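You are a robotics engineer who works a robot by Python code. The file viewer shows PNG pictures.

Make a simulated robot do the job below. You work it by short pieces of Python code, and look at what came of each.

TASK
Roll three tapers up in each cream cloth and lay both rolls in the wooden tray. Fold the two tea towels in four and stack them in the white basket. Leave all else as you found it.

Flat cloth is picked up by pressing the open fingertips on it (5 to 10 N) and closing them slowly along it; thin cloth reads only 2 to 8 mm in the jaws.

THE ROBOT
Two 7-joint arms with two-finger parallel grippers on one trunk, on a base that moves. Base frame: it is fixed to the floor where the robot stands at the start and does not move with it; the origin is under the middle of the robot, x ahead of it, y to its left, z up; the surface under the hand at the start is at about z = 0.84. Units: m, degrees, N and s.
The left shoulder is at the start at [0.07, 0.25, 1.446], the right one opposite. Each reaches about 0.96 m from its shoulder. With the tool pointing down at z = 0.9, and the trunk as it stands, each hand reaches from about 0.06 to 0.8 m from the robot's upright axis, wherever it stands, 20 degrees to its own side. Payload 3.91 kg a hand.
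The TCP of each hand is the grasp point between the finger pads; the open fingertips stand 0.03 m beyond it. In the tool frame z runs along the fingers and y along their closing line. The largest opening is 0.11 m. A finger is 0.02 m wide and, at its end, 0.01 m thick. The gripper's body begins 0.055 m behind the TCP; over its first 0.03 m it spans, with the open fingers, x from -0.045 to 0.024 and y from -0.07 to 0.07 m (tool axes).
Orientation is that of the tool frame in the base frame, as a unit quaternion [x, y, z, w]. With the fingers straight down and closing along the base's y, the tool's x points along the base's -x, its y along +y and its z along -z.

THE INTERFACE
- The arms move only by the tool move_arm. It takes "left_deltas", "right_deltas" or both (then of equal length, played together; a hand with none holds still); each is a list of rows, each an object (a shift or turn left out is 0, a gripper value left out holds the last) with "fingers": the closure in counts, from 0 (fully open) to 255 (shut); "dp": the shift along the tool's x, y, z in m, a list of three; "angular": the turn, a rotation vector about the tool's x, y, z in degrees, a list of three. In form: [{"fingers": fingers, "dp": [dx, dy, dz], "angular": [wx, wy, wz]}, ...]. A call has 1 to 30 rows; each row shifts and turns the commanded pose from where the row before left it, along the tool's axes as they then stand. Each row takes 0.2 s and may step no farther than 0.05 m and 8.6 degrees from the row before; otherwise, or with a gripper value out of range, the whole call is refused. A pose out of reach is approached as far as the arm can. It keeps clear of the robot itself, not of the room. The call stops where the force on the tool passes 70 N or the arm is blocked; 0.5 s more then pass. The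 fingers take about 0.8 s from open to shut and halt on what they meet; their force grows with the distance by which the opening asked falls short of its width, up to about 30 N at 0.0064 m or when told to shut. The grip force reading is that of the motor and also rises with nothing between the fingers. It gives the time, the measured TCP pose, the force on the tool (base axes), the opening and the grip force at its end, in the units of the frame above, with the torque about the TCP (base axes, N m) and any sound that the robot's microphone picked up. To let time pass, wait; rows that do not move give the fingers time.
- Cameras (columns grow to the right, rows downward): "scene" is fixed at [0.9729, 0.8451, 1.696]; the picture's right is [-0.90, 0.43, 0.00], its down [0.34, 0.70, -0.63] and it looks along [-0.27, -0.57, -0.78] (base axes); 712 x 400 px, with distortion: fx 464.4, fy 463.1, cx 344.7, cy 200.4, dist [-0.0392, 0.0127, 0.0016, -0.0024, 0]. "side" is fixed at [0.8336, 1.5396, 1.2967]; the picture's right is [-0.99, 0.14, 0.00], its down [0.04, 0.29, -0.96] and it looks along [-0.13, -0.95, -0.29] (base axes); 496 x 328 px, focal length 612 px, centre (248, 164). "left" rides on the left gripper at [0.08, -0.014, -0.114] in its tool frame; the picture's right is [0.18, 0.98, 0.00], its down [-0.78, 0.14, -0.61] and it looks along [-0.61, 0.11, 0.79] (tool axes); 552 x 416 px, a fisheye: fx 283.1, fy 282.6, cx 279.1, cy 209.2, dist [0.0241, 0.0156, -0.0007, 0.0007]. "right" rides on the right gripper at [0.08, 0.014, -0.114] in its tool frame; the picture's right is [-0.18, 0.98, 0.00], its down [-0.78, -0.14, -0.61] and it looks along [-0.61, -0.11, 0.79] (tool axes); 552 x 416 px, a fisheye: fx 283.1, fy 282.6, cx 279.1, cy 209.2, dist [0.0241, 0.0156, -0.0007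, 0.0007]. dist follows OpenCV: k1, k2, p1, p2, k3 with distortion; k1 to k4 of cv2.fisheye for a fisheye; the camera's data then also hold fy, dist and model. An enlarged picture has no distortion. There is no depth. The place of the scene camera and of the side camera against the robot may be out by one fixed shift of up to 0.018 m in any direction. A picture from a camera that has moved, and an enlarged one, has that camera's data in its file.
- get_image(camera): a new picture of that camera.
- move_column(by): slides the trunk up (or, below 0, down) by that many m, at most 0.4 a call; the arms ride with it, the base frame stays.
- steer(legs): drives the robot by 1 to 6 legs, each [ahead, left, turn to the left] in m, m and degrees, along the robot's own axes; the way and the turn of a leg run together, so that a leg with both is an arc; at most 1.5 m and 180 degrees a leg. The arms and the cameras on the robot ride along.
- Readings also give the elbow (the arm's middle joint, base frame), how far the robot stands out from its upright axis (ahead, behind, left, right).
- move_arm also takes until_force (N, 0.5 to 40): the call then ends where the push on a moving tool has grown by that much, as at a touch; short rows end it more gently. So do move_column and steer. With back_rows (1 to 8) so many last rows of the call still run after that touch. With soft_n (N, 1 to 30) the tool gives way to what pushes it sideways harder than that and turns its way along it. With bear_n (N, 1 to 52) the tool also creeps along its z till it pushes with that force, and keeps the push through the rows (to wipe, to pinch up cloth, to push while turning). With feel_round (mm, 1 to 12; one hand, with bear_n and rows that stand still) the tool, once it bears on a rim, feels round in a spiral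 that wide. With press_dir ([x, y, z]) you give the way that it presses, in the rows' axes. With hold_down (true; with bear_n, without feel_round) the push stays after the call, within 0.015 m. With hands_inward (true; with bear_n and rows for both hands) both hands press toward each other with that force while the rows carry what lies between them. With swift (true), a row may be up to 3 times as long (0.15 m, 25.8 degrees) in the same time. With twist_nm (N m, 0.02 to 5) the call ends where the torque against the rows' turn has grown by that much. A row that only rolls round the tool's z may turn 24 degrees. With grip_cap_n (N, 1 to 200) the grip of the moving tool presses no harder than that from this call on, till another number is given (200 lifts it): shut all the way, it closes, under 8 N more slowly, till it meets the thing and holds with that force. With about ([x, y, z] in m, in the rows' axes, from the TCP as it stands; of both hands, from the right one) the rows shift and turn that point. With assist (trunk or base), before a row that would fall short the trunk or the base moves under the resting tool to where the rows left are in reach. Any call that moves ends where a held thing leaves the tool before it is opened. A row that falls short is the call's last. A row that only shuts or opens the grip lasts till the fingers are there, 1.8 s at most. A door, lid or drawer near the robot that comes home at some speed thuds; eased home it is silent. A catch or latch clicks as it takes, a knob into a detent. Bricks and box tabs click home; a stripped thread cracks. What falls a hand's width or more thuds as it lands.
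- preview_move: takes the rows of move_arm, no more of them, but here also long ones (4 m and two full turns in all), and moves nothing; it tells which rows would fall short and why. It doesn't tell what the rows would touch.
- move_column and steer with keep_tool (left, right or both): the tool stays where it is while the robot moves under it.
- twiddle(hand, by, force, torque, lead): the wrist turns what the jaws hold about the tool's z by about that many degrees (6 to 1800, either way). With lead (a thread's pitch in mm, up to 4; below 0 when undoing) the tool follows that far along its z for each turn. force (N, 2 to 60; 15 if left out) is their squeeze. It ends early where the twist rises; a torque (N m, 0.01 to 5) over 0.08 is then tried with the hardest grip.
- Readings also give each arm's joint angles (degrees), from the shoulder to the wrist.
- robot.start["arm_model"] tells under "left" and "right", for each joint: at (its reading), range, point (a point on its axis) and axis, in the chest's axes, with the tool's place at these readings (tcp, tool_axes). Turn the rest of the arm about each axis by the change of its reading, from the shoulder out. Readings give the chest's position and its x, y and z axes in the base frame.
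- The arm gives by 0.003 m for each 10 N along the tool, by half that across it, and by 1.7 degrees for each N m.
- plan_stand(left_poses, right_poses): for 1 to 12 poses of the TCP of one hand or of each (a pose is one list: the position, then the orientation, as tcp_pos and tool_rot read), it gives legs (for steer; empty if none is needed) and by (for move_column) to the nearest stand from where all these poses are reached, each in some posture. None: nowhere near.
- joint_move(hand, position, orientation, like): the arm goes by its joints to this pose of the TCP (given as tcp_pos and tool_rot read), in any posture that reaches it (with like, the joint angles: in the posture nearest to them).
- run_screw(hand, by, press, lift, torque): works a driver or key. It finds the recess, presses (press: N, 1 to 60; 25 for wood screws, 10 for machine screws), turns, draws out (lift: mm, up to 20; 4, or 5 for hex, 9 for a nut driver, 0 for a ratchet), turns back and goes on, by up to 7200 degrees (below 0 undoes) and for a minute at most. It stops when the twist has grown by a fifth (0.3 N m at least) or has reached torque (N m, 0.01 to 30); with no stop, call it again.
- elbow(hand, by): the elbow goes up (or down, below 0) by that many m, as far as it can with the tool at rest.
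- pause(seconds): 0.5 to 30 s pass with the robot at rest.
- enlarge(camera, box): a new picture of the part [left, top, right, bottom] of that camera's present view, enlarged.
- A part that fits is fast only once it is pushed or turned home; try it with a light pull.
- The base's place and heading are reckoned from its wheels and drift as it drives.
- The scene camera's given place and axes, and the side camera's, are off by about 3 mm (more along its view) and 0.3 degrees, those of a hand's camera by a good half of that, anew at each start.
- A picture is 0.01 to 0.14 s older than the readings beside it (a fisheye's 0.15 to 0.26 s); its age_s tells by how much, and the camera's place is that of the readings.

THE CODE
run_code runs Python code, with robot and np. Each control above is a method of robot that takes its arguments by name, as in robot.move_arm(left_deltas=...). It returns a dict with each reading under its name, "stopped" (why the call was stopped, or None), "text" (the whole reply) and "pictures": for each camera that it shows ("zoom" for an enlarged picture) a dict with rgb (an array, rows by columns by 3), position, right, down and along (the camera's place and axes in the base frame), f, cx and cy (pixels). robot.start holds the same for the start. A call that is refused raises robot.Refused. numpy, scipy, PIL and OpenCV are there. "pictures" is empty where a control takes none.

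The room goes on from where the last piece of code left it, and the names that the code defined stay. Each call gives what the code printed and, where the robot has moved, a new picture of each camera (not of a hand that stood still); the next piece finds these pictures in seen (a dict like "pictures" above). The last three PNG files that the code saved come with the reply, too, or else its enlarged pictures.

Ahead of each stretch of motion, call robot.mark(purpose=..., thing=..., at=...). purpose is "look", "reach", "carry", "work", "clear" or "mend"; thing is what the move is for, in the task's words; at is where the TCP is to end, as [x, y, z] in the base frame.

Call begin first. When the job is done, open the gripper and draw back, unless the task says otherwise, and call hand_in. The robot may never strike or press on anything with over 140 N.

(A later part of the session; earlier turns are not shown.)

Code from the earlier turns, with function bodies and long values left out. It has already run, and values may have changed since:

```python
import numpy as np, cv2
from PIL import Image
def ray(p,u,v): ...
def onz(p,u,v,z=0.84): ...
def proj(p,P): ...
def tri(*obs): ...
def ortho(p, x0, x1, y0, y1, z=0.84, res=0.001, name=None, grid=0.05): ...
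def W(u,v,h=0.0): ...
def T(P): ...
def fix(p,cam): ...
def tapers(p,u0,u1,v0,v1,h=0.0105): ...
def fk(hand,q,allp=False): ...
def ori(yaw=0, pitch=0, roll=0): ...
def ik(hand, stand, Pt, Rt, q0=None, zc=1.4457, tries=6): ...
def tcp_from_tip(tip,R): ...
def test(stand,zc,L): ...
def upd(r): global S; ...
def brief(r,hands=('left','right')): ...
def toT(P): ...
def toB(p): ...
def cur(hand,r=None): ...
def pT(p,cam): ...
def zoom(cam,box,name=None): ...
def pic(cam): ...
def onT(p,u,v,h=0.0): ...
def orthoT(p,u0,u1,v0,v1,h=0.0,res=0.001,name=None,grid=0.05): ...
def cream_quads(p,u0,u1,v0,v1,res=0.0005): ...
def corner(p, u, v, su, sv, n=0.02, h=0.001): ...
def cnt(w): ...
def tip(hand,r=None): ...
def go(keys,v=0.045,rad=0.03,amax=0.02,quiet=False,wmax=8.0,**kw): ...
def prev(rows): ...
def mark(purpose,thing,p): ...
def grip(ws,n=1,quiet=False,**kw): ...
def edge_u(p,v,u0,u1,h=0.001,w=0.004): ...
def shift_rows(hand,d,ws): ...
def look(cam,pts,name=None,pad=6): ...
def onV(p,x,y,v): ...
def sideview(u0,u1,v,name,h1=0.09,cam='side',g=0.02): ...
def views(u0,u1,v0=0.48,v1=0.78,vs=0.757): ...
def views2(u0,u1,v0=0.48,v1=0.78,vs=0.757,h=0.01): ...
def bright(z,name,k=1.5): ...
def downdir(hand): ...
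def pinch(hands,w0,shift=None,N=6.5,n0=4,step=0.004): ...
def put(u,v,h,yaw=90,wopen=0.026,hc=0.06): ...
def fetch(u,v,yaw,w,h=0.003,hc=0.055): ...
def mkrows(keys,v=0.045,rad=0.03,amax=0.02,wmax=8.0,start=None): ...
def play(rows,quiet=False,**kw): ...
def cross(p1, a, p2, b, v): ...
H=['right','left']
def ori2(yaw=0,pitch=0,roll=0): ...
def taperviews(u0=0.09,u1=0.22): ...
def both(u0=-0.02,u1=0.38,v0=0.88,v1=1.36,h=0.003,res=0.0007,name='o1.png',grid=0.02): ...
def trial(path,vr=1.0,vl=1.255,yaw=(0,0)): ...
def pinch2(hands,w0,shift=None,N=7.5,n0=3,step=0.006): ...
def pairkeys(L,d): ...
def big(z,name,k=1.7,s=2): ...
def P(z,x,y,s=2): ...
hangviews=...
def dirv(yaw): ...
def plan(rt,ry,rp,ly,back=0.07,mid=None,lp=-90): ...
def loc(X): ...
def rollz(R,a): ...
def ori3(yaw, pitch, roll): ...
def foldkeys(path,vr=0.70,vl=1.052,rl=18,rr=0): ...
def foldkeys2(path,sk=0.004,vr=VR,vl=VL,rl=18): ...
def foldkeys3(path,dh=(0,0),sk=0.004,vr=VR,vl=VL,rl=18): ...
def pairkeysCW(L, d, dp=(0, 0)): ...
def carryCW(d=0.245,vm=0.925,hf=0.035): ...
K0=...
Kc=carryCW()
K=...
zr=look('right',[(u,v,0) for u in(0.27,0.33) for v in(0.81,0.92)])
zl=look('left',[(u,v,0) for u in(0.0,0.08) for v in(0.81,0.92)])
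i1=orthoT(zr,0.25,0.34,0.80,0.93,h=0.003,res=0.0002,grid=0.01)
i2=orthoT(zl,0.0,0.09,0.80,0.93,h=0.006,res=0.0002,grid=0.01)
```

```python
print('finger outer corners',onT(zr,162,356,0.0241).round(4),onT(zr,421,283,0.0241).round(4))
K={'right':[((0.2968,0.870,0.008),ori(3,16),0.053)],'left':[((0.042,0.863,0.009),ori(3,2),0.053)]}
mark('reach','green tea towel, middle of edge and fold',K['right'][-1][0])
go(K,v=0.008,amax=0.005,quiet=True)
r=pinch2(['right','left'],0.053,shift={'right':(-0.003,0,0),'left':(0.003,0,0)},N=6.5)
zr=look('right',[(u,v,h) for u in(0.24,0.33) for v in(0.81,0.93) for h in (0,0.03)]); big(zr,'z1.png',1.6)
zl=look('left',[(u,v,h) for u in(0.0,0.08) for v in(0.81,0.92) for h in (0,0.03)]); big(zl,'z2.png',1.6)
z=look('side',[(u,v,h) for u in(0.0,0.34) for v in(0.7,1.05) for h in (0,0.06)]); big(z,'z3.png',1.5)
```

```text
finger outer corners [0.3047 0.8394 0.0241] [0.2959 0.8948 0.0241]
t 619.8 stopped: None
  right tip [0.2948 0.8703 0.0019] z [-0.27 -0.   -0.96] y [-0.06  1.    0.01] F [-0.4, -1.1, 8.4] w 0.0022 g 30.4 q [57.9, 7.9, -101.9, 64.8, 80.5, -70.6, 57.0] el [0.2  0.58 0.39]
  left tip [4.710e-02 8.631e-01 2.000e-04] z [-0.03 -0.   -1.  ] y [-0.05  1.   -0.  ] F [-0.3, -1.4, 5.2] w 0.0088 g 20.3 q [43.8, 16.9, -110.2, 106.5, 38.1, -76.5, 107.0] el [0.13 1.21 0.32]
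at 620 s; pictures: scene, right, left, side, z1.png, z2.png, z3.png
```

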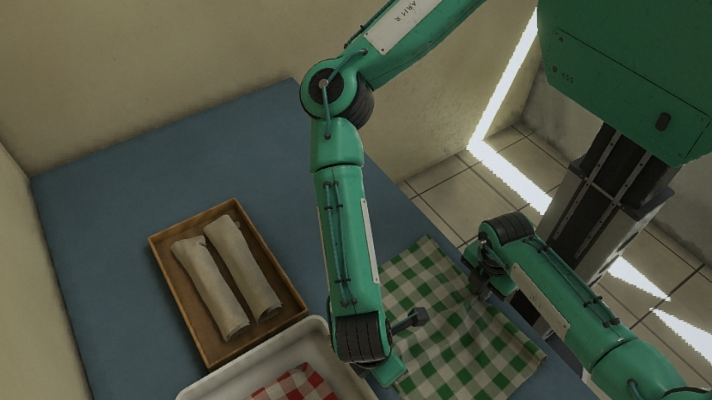

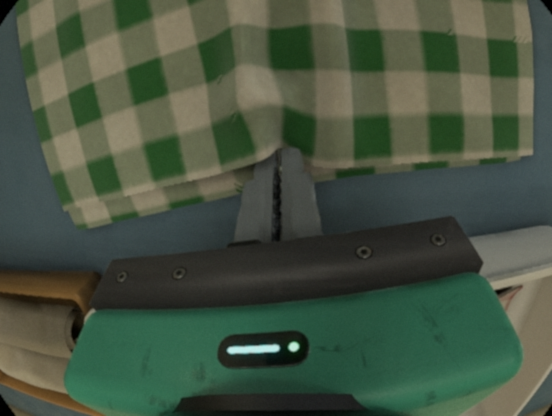

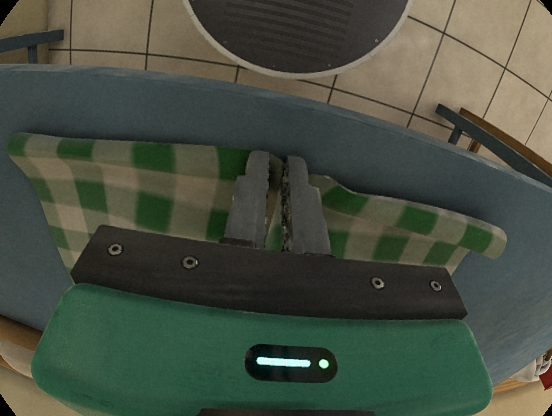

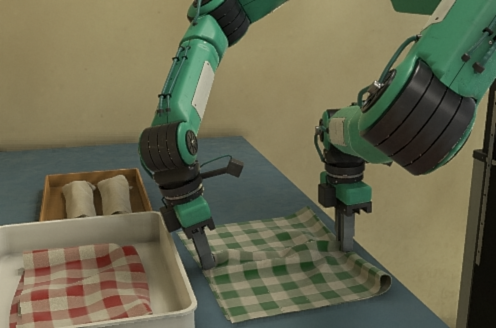

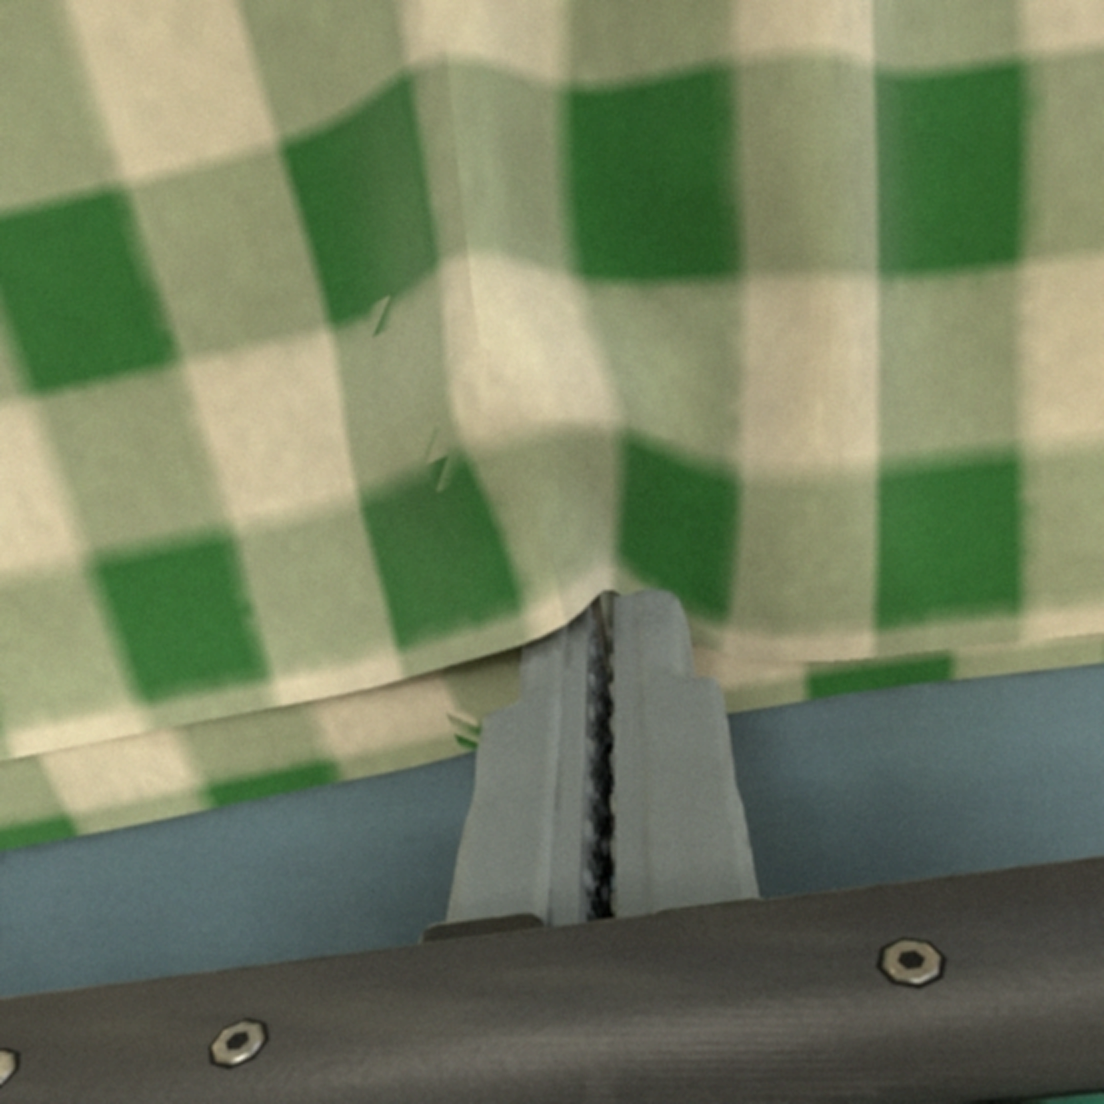

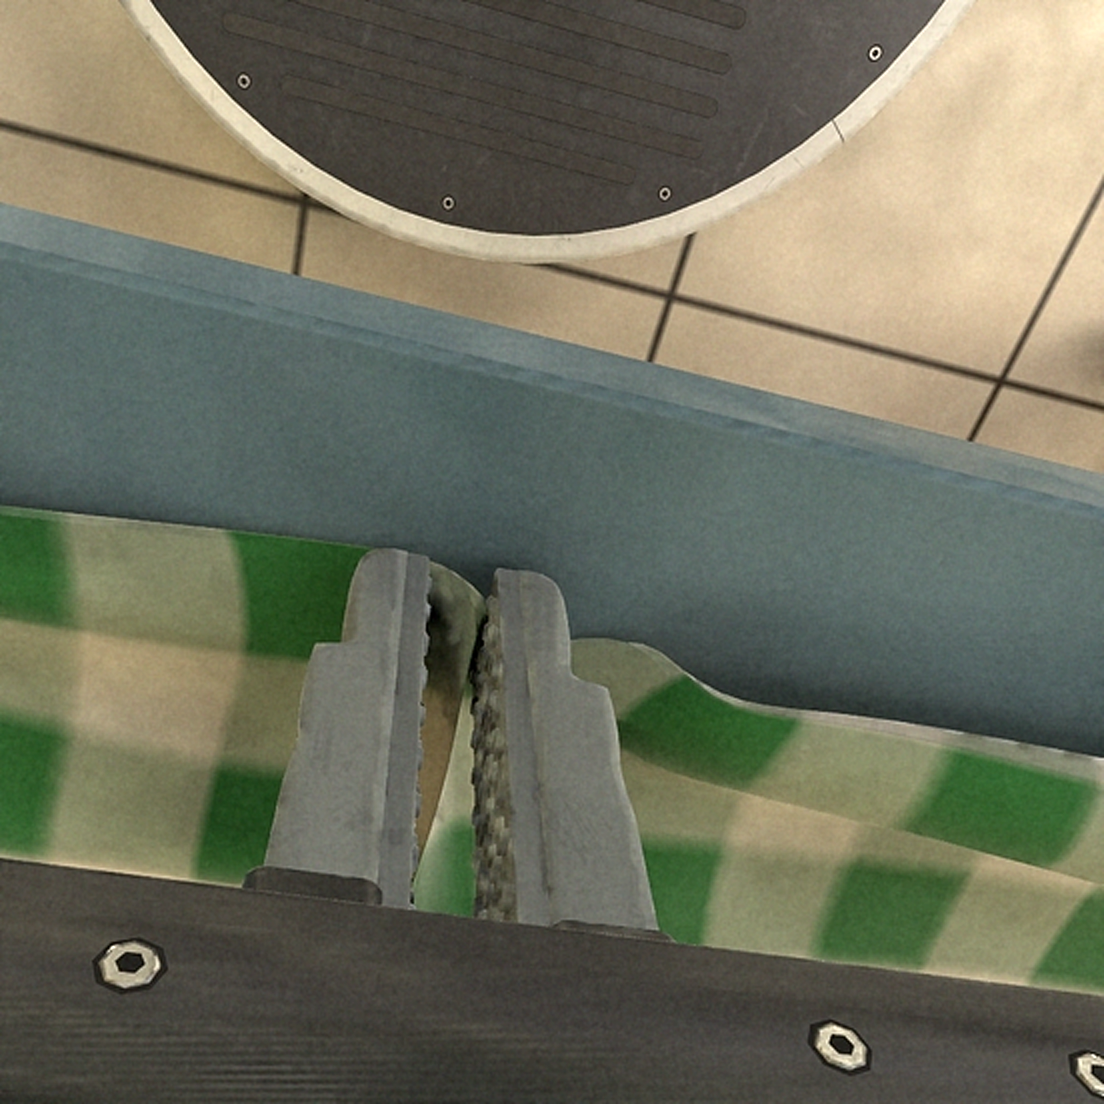

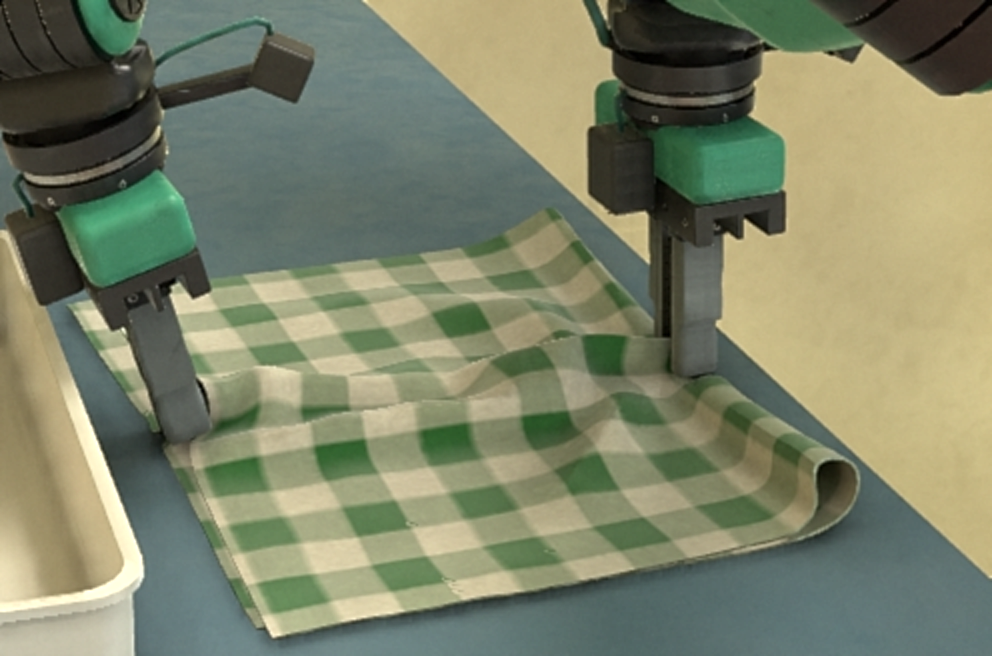

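```python
K={'right':[((0.2945,0.870,0.03),ori(3,15),None),((0.298,0.868,0.215),ori(0,9),None)],
   'left':[((0.047,0.863,0.03),ori(3,2),None),((0.051,0.866,0.215),ori(0,1),None)]}
rows=mkrows(K,v=[0.01,0.022],rad=0.01,amax=0.005); q=prev(rows)
if 'every row' in q['text']:
    mark('work','green tea towel, second fold',K['right'][-1][0]); play(rows)
    z,zs=hangviews(0.17,0.87,0.17,0.0,0.25)
    zr=zoom('right',[130,0,430,260]); big(zr,'z1.png',1.5)
```

```text
15 rows: every row is in reach
t 623.7 stopped: None
  right tip [0.2968 0.8665 0.2123] z [-0.16 -0.   -0.99] y [-0.01  1.   -0.  ] F [-0.3, -0.1, -0.2] w 0.0022 g 30.4 q [73.9, 17.6, -95.4, 94.6, 82.5, -83.1, 77.4] el [0.24 0.51 0.49]
  left tip [0.0518 0.8669 0.2125] z [-0.02  0.   -1.  ] y [0. 1. 0.] F [0.4, -0.3, -0.3] w 0.002 g 29.6 q [57.0, 16.1, -97.7, 131.7, 56.3, -98.3, 115.1] el [0.19 1.21 0.39]
at 626 s; pictures: scene, right, left, side, z2.png, z3.png, z1.png
```

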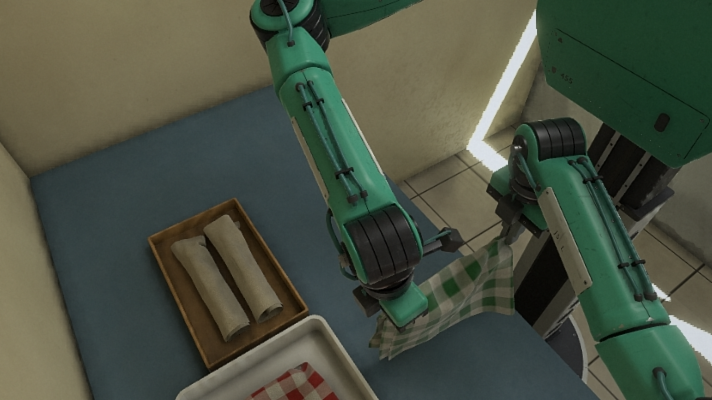

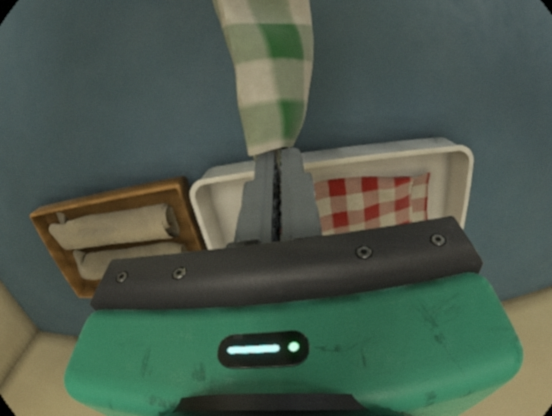

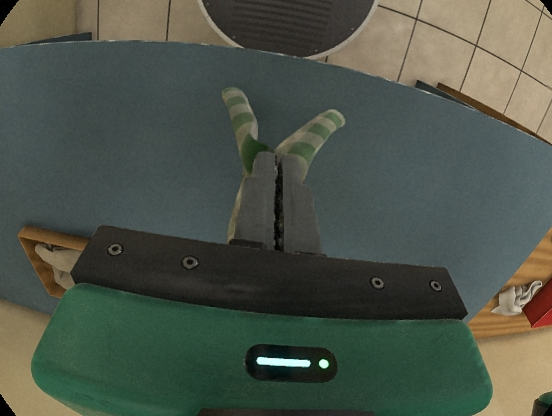

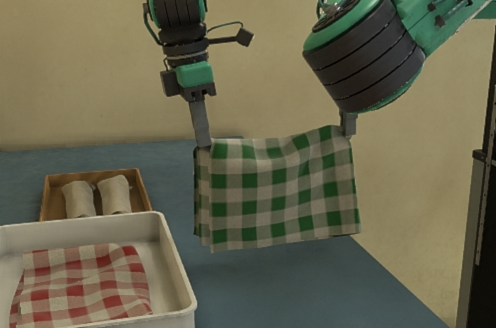

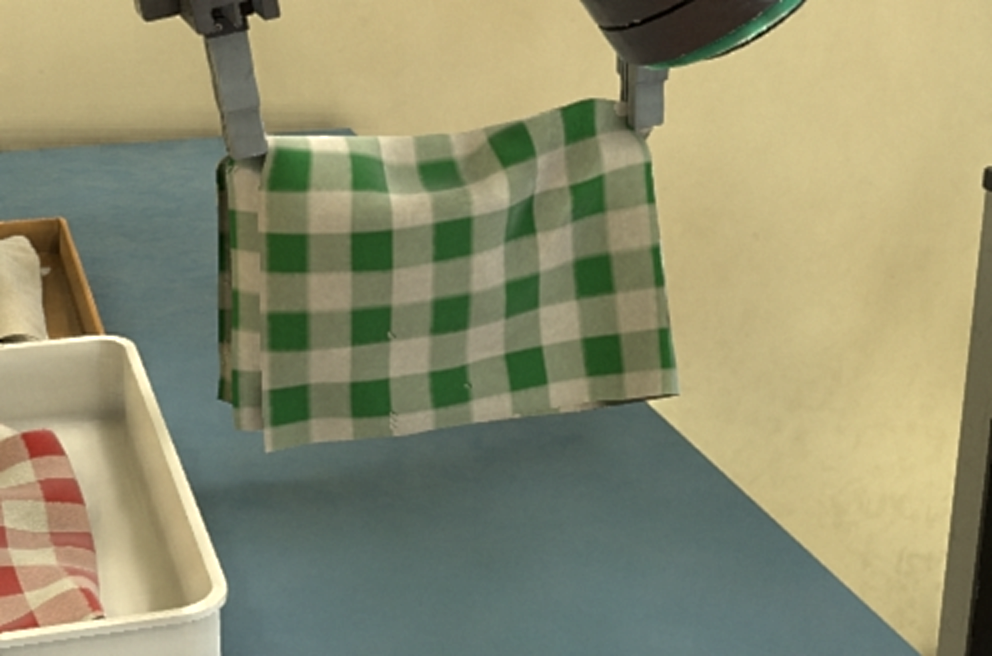

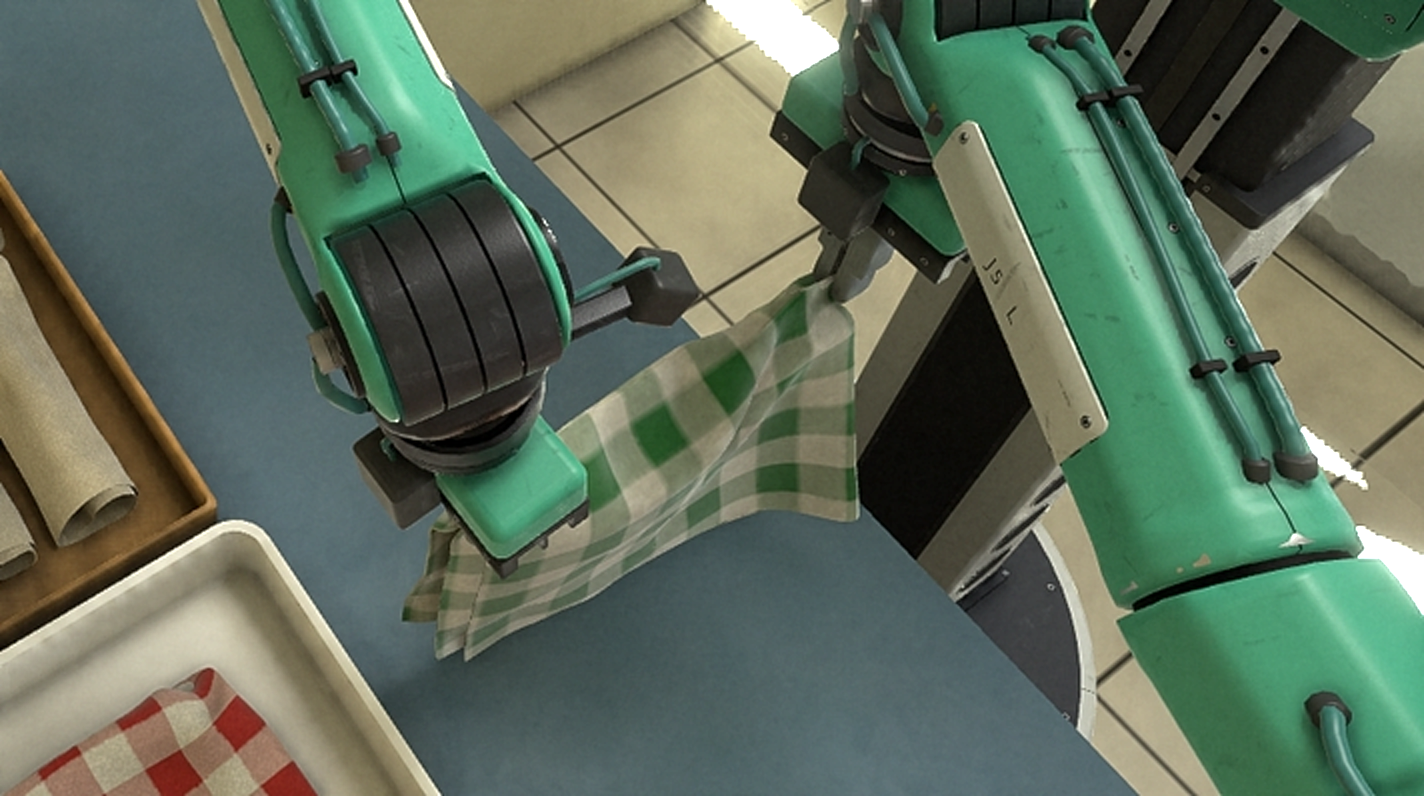

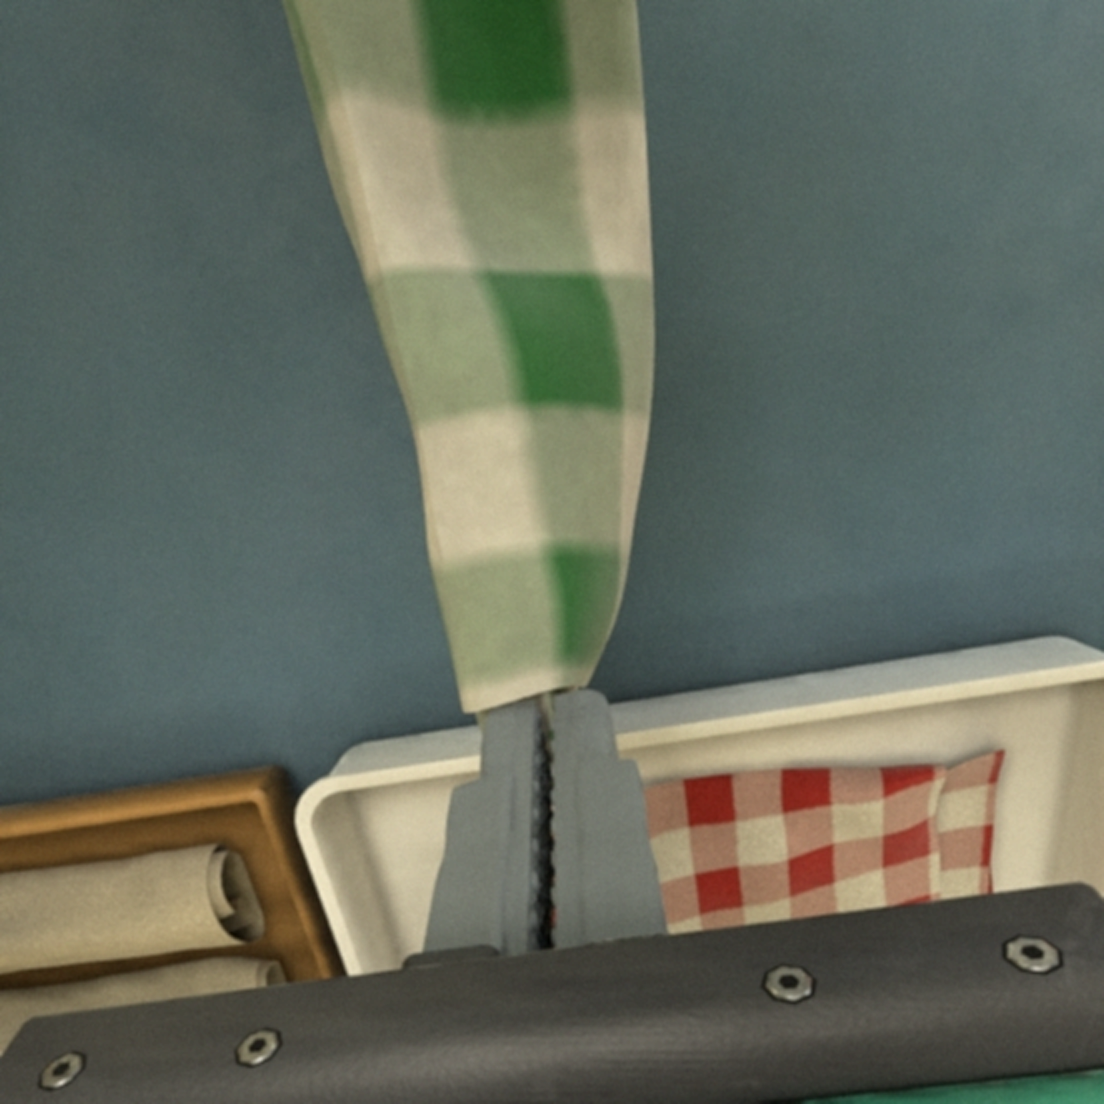

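```python
d=0.248; vm=0.929
def carry2(uL=0.712,uR=0.675,pL=44,pR=42,hh=0.262):
    K=pairkeysCW([(0.205,0.870,0.258,-10,3),(0.33,0.895,0.275,-50,12),(0.50,0.92,0.275,-80,24)],d)
    K['right'][0]=(K['right'][0][0],ori2(-10,7,3),None); K['right'][1]=(K['right'][1][0],ori2(-50,4,12),None)
    dv=np.sqrt(d**2-(uL-uR)**2)/2
    K['left']+=[((uL,vm+dv,hh),ori2(-98,0,pL),None)]; K['right']+=[((uR,vm-dv,hh),ori2(-95,0,pR),None)]
    return K,dv
for a in [(0.712,0.675,44,42),(0.712,0.675,50,48)]:
    K,dv=carry2(*a)
    K['left']+=[((a[0],vm+dv,0.198),None,None),((0.60,vm+d/2,0.17),ori2(-92,0,40),None),((0.485,vm+d/2,0.095),ori2(-90,0,35),None),((0.423,vm+d/2,0.026),ori2(-90,0,33),None)]
    K['right']+=[((a[1],vm-dv,0.198),None,None),((0.59,vm-d/2,0.17),ori2(-91,0,38),None),((0.485,vm-d/2,0.10),ori2(-90,0,35),None),((0.423,vm-d/2,0.04),ori2(-90,0,33),None)]
    q=prev(mkrows(K,v=0.045,rad=0.02,amax=0.03))
```

```text
28 rows: every row is in reach
28 rows: every row is in reach
at 626 s; pictures: scene, side
```

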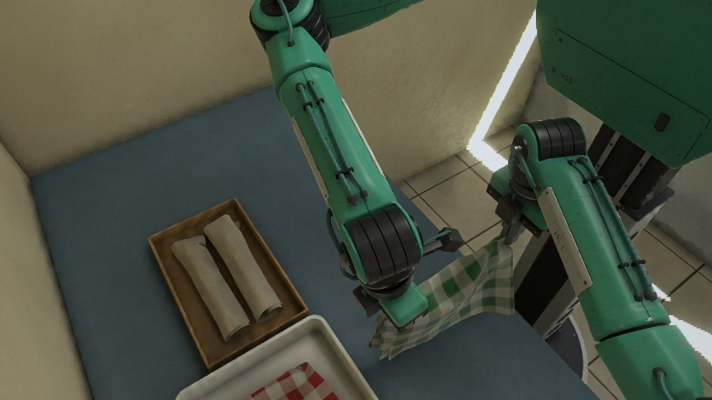

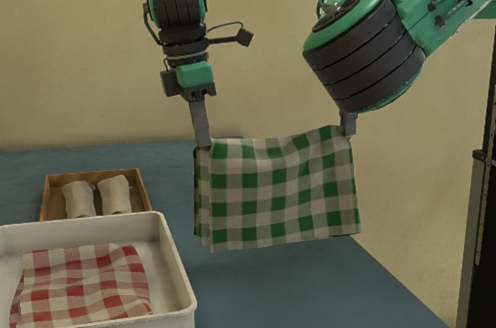

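```python
from scipy.interpolate import PchipInterpolator as PC
s=[0,1,2,3,4]
U=PC(s,[0.1745,0.205,0.33,0.52,0.693]); V=PC(s,[0.8667,0.870,0.895,0.922,vm]); Hh=PC(s,[0.2125,0.258,0.275,0.275,0.258])
TH=PC(s,[0,-10,-50,-84,-98.5]); PL=PC(s,[0,3,12,26,44]); PR=PC(s,[0,3,12,25,42]); QR=PC(s,[9,7,4,1,0]); D=PC(s,[0.245,0.247,0.248,0.249,0.249])
K={'right':[],'left':[]}
for x in np.linspace(0,4,17)[1:]:
    th=float(TH(x)); e=dirv(th)*D(x)/2; m=np.array([U(x),V(x),Hh(x)])
    K['right'].append((m+e,ori2(max(th,-95),float(QR(x)),float(PR(x))),None)); K['left'].append((m-e,ori2(th,0,float(PL(x))),None))
rows=mkrows(K,v=0.032,rad=0.01,amax=0.006); q=prev(rows)
if 'every row' in q['text']:
    mark('carry','folded green tea towel',K['right'][-1][0]); play(rows); robot.pause(seconds=0.6)
    z=look('side',[(u,v,h) for u in(0.5,0.78) for v in(0.8,1.08) for h in (0,0.28)]); big(z,'z2.png',1.5)
    both(0.34,0.78,0.70,1.14,h=0.06,res=0.0007)
```

```text
28 rows: every row is in reach
t 632.6 stopped: None
  right tip [0.6746 0.8065 0.2588] z [ 0.67 -0.06 -0.74] y [ 0.73 -0.06  0.68] F [0.3, -0.1, 0.3] w 0.0022 g 29.9 q [74.3, 8.7, -89.2, 53.0, 39.6, -55.8, 155.8] el [0.25 0.57 0.5 ]
  left tip [0.7122 1.0491 0.2573] z [ 0.68 -0.1  -0.72] y [ 0.71 -0.11  0.69] F [-0.1, -1.0, -0.2] w 0.002 g 29.7 q [78.6, 20.6, -98.4, 50.7, 61.6, -35.0, -50.2] el [0.24 1.24 0.53]
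at 634 s; pictures: scene, right, left, side, z2.png, o1.png
```

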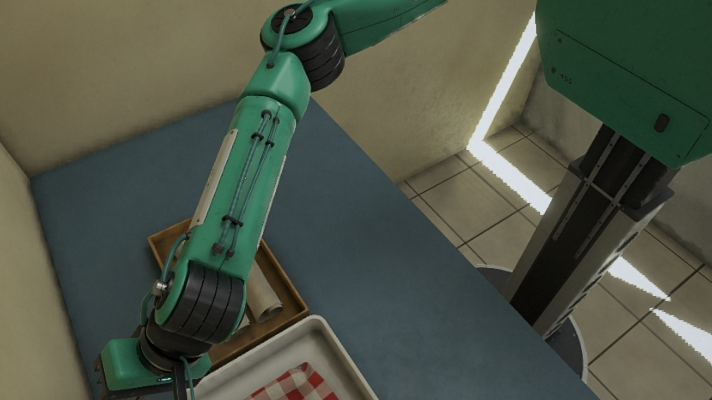

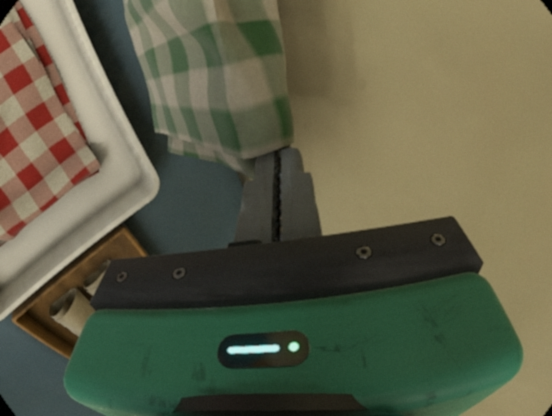

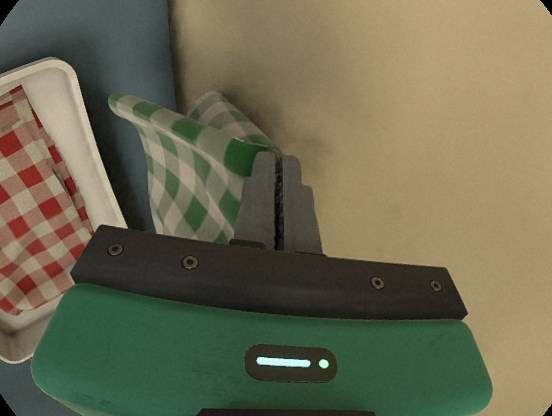

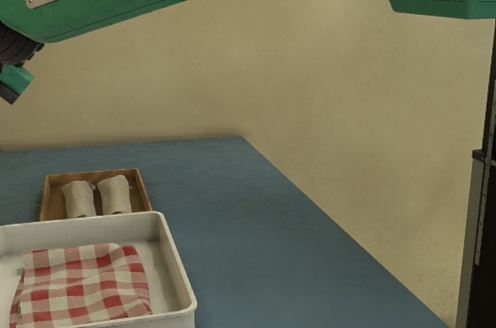

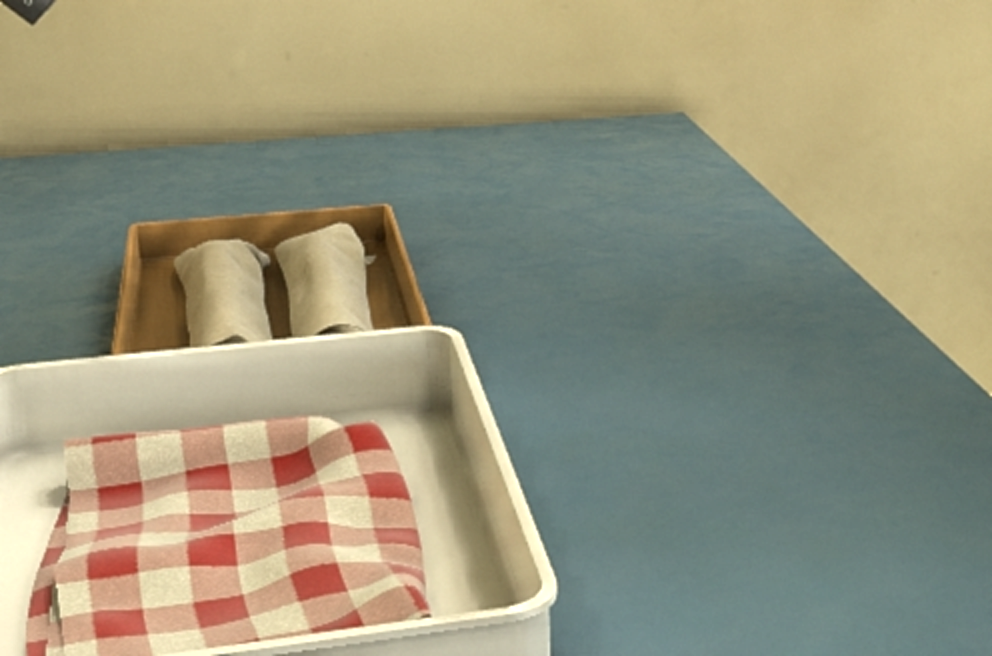

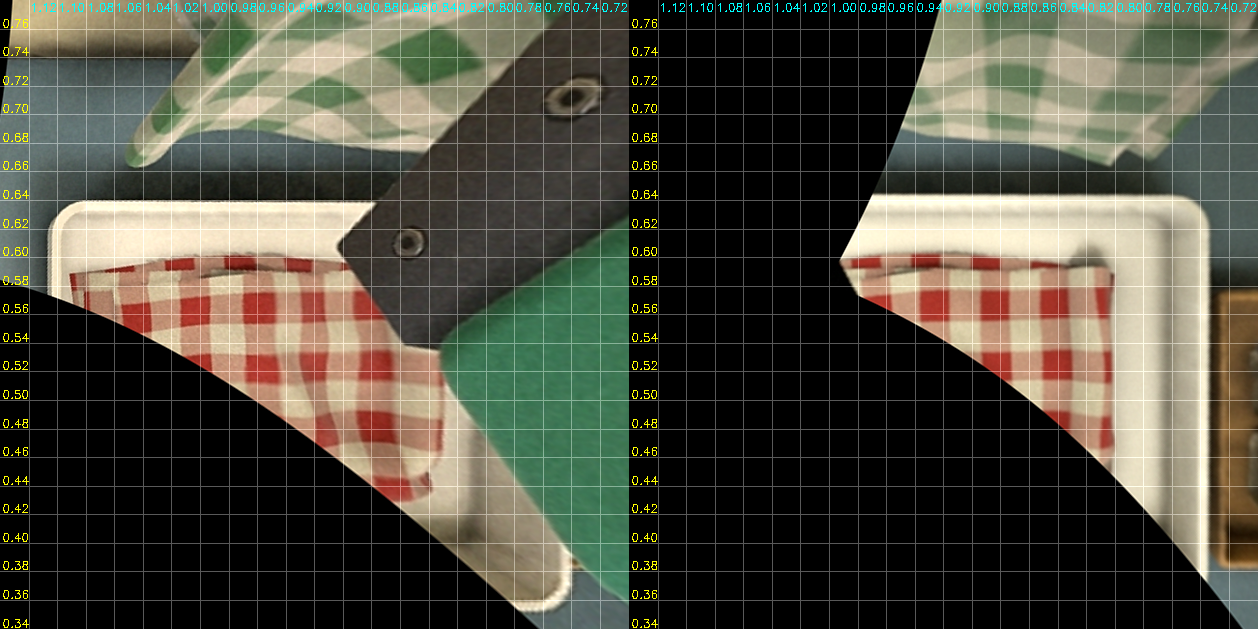

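```python
dv=0.1245
K={'left':[((0.708,1.050,0.203),None,None),((0.60,vm+dv,0.178),ori2(-92,0,40),None),((0.515,vm+dv,0.125),ori2(-90,0,36),None),((0.462,vm+dv,0.072),ori2(-90,0,34),None)],
   'right':[((0.675,0.805,0.203),None,None),((0.592,vm-dv,0.178),ori2(-91,0,38),None),((0.515,vm-dv,0.128),ori2(-90,0,36),None),((0.462,vm-dv,0.080),ori2(-90,0,34),None)]}
rows=mkrows(K,v=[0.02,0.022,0.018,0.012],rad=0.02,amax=0.006); q=prev(rows)
if 'every row' in q['text']:
    mark('carry','folded green tea towel',K['right'][-1][0]); play(rows)
    z=look('side',[(u,v,h) for u in(0.36,0.66) for v in(0.8,1.08) for h in (0,0.12)]); big(z,'z2.png',1.5)
    both(0.34,0.70,0.70,1.14,h=0.02,res=0.0006)
```

```text
22 rows: every row is in reach
t 639.4 stopped: None
  left tip [0.4618 1.0546 0.0729] z [ 0.56 -0.   -0.83] y [ 0.83 -0.    0.56] F [0.2, -1.1, -0.3] w 0.002 g 30.2 q [62.0, 35.0, -102.8, 87.4, 26.2, -51.0, -6.4] el [0.16 1.33 0.44]
  right tip [0.462  0.8047 0.079 ] z [ 0.56  0.   -0.83] y [0.83 0.   0.56] F [0.4, -0.1, 0.5] w 0.002 g 29.8 q [40.4, 18.5, -69.4, 81.8, 13.3, -67.0, 154.8] el [0.12 0.5  0.31]
at 639 s; pictures: scene, right, left, side, z2.png, o1.png
```

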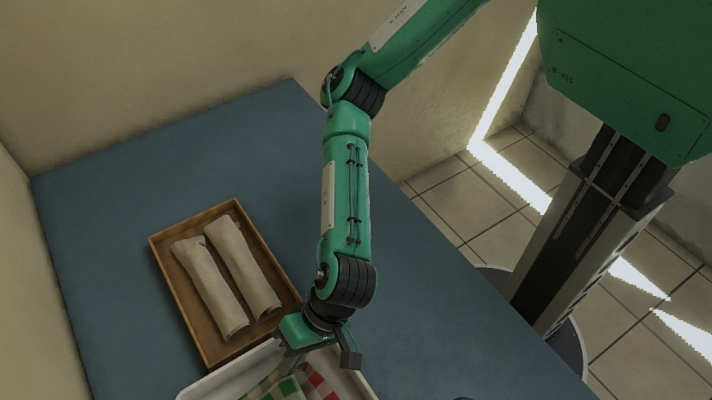

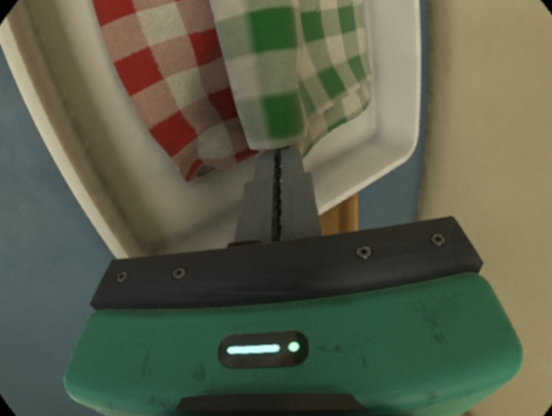

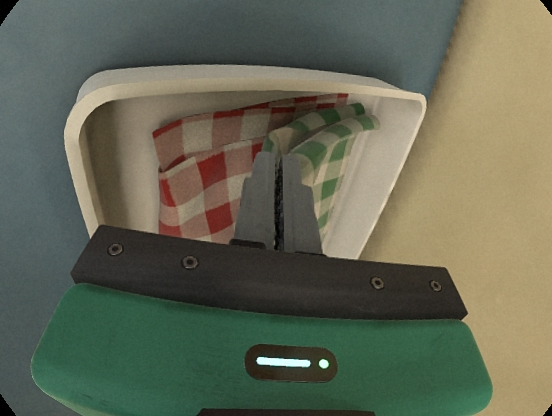

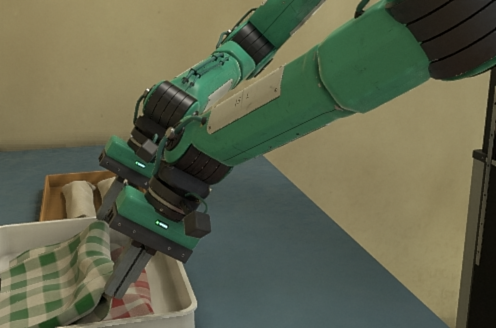

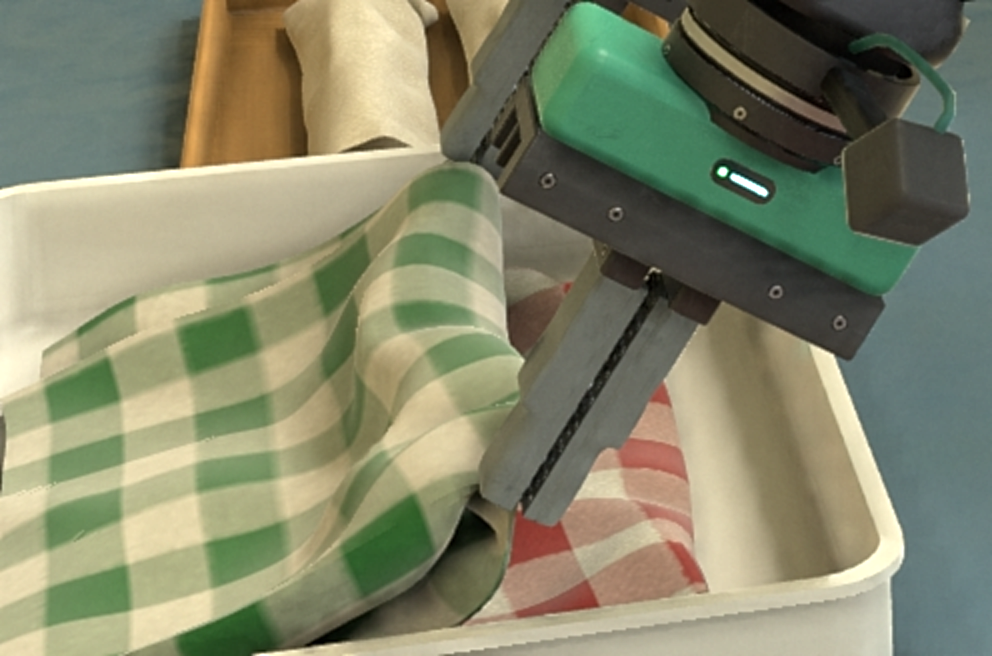

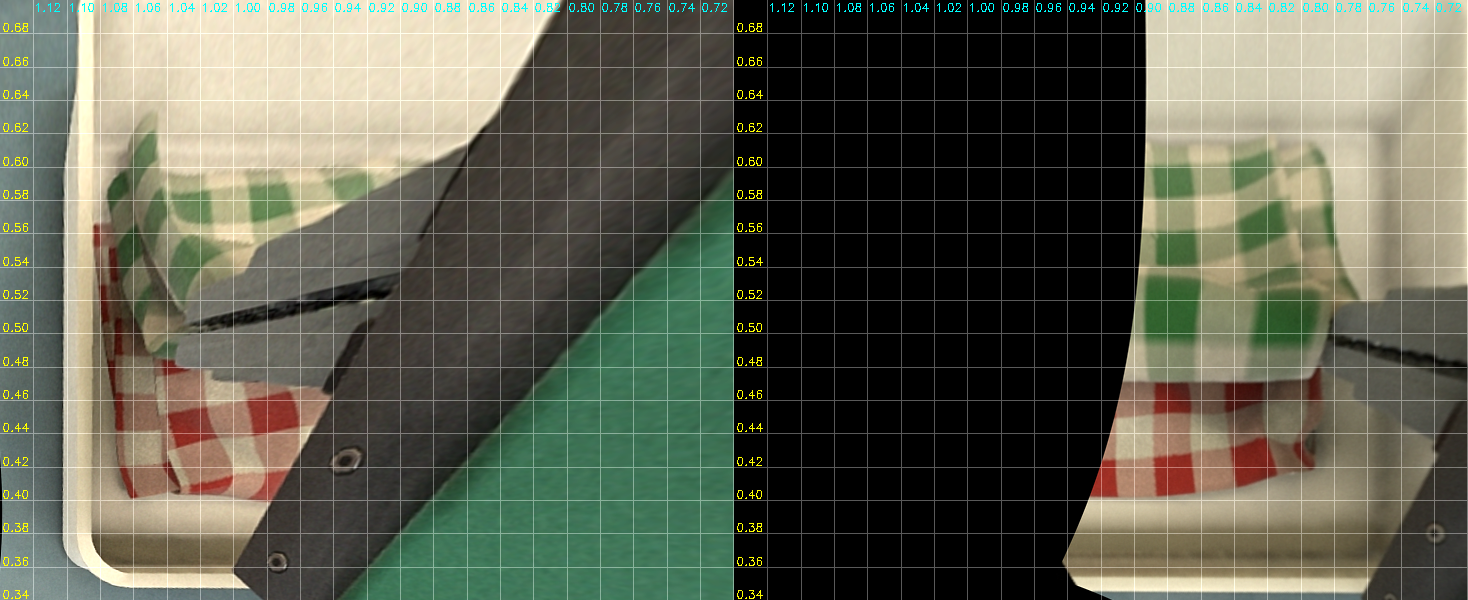

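```python
K={'left':[((0.438,vm+dv,0.05),ori2(-90,0,33),None),((0.423,vm+dv,0.028),ori2(-90,0,33),None)],
   'right':[((0.439,vm-dv,0.060),ori2(-90,0,33),None),((0.425,vm-dv,0.040),ori2(-90,0,33),None)]}
rows=mkrows(K,v=0.010,rad=0.02,amax=0.005); q=prev(rows)
if 'every row' in q['text']:
    mark('carry','folded green tea towel',K['right'][-1][0]); play(rows)
    z=look('side',[(u,v,h) for u in(0.36,0.66) for v in(0.8,1.08) for h in (0,0.12)]); big(z,'z2.png',1.5)
    both(0.34,0.70,0.70,1.14,h=0.02,res=0.0006)
```

```text
7 rows: every row is in reach
t 641.2 stopped: None
  left tip [0.4225 1.0538 0.0274] z [ 0.54  0.   -0.84] y [ 0.84 -0.    0.54] F [0.6, -0.9, 0.4] w 0.002 g 29.7 q [56.8, 34.8, -103.3, 87.3, 20.7, -50.6, -2.4] el [0.15 1.33 0.41]
  right tip [0.4253 0.8045 0.0399] z [ 0.55 -0.   -0.84] y [0.84 0.   0.55] F [0.6, 0.0, 0.5] w 0.002 g 30.2 q [33.7, 18.1, -66.9, 82.5, 7.8, -66.1, 154.7] el [0.09 0.51 0.29]
at 641 s; pictures: scene, right, left, side, z2.png, o1.png
```

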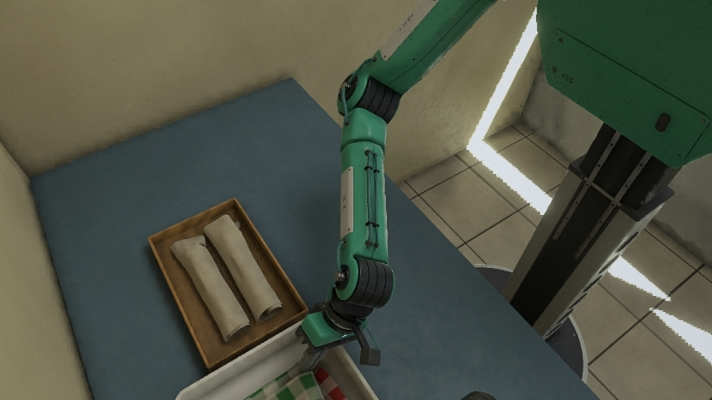

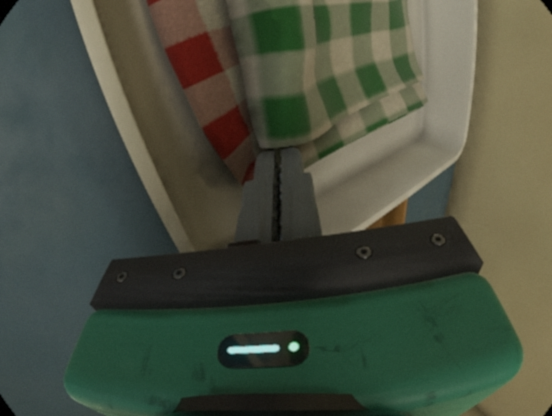

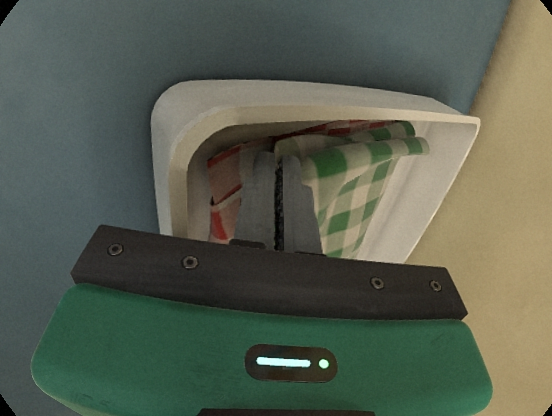

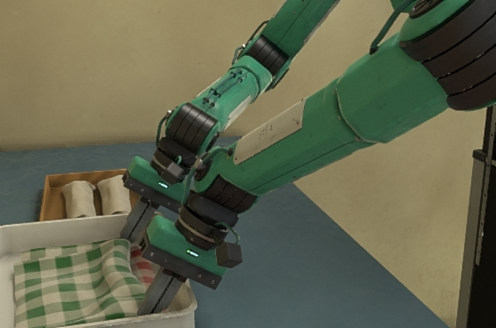

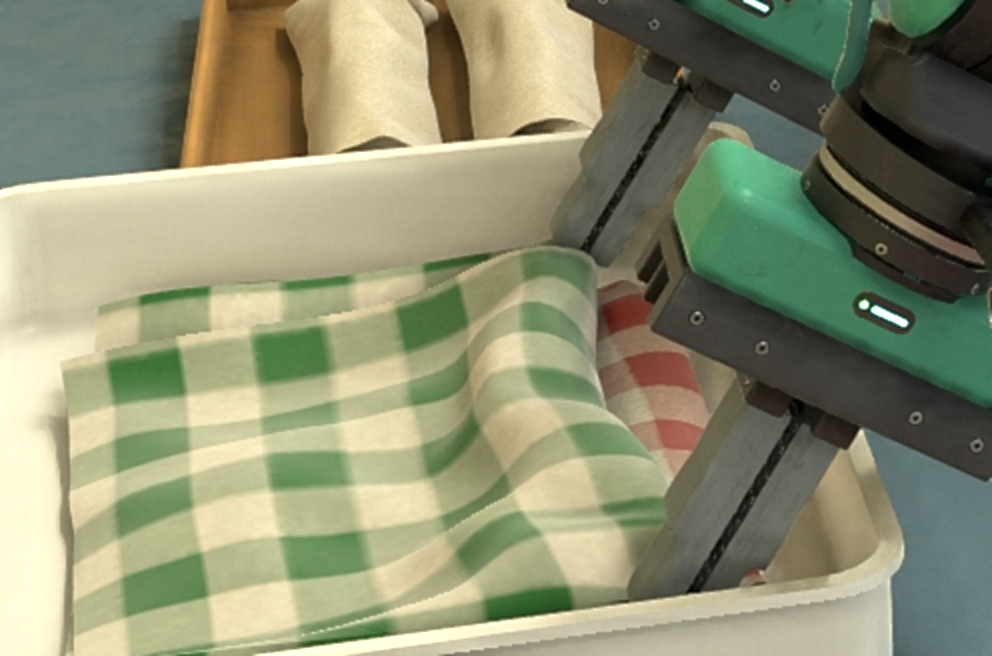

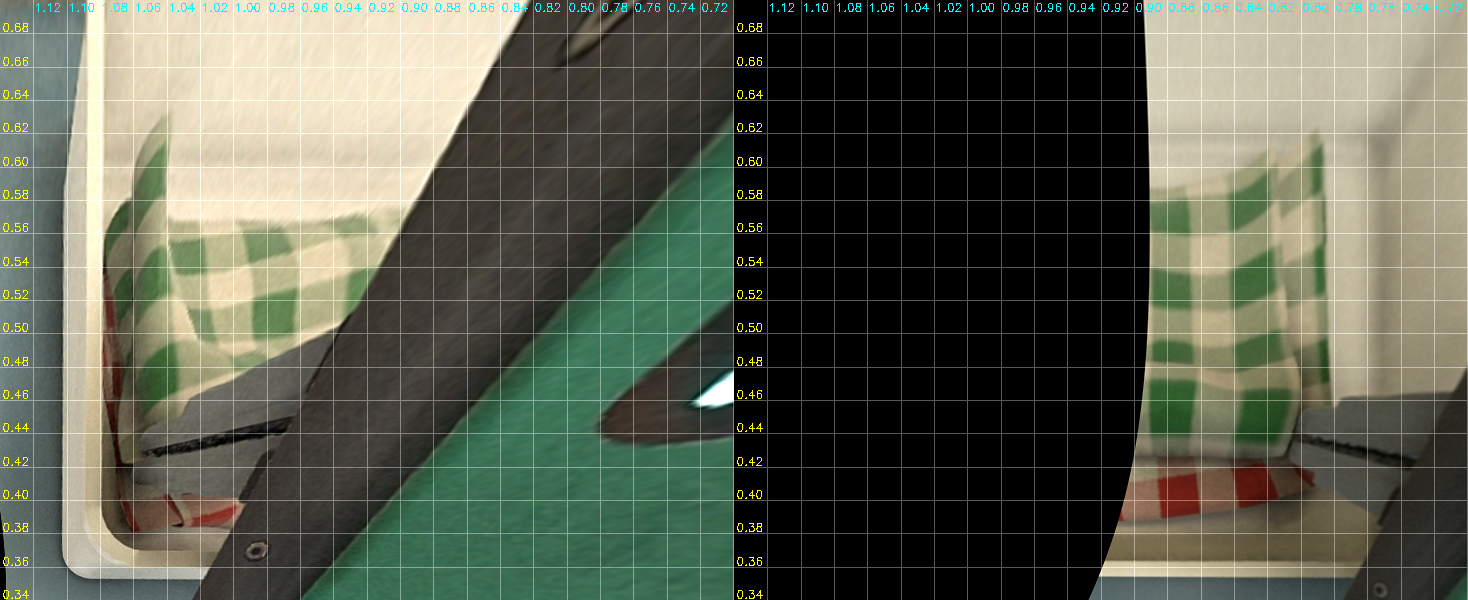

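```python
mark('clear','folded green tea towel',(0.37,0.80,0.14))
play({h:[{'fingers':cnt(0.015)},{'fingers':cnt(0.015)}] for h in H},quiet=True)
K={}
for h in H:
    t=tip(h); zz=cur(h)[1][:,2]
    K[h]=[(t-0.035*zz,None,0.015),(t-0.12*zz+np.array([0,0,0.02]),None,0.05)]
go(K,v=[0.010,0.025],rad=0.01,amax=0.005)
z=look('side',[(u,v,h) for u in(0.36,0.66) for v in(0.8,1.08) for h in (0,0.08)]); big(z,'z2.png',1.5)
zs=zoom('scene',[170,300,400,400]); big(zs,'z3.png',1.5)
both(0.34,0.70,0.70,1.14,h=0.02,res=0.0006)
```

```text
t 645.2 stopped: None
  right tip [0.3594 0.8043 0.16  ] z [ 0.55 -0.   -0.84] y [0.84 0.   0.55] F [0.4, -0.4, 0.5] w 0.05 g 0.2 q [31.0, 22.4, -61.2, 107.7, 8.3, -86.9, 152.7] el [0.07 0.48 0.29]
  left tip [0.3572 1.0533 0.1491] z [ 0.54 -0.   -0.84] y [ 0.84 -0.    0.54] F [0.3, -0.8, 0.1] w 0.05 g 0.0 q [64.4, 44.9, -103.0, 113.1, 24.1, -65.7, -0.7] el [0.13 1.38 0.47]
at 645 s; pictures: scene, right, left, side, z2.png, z3.png, o1.png
```

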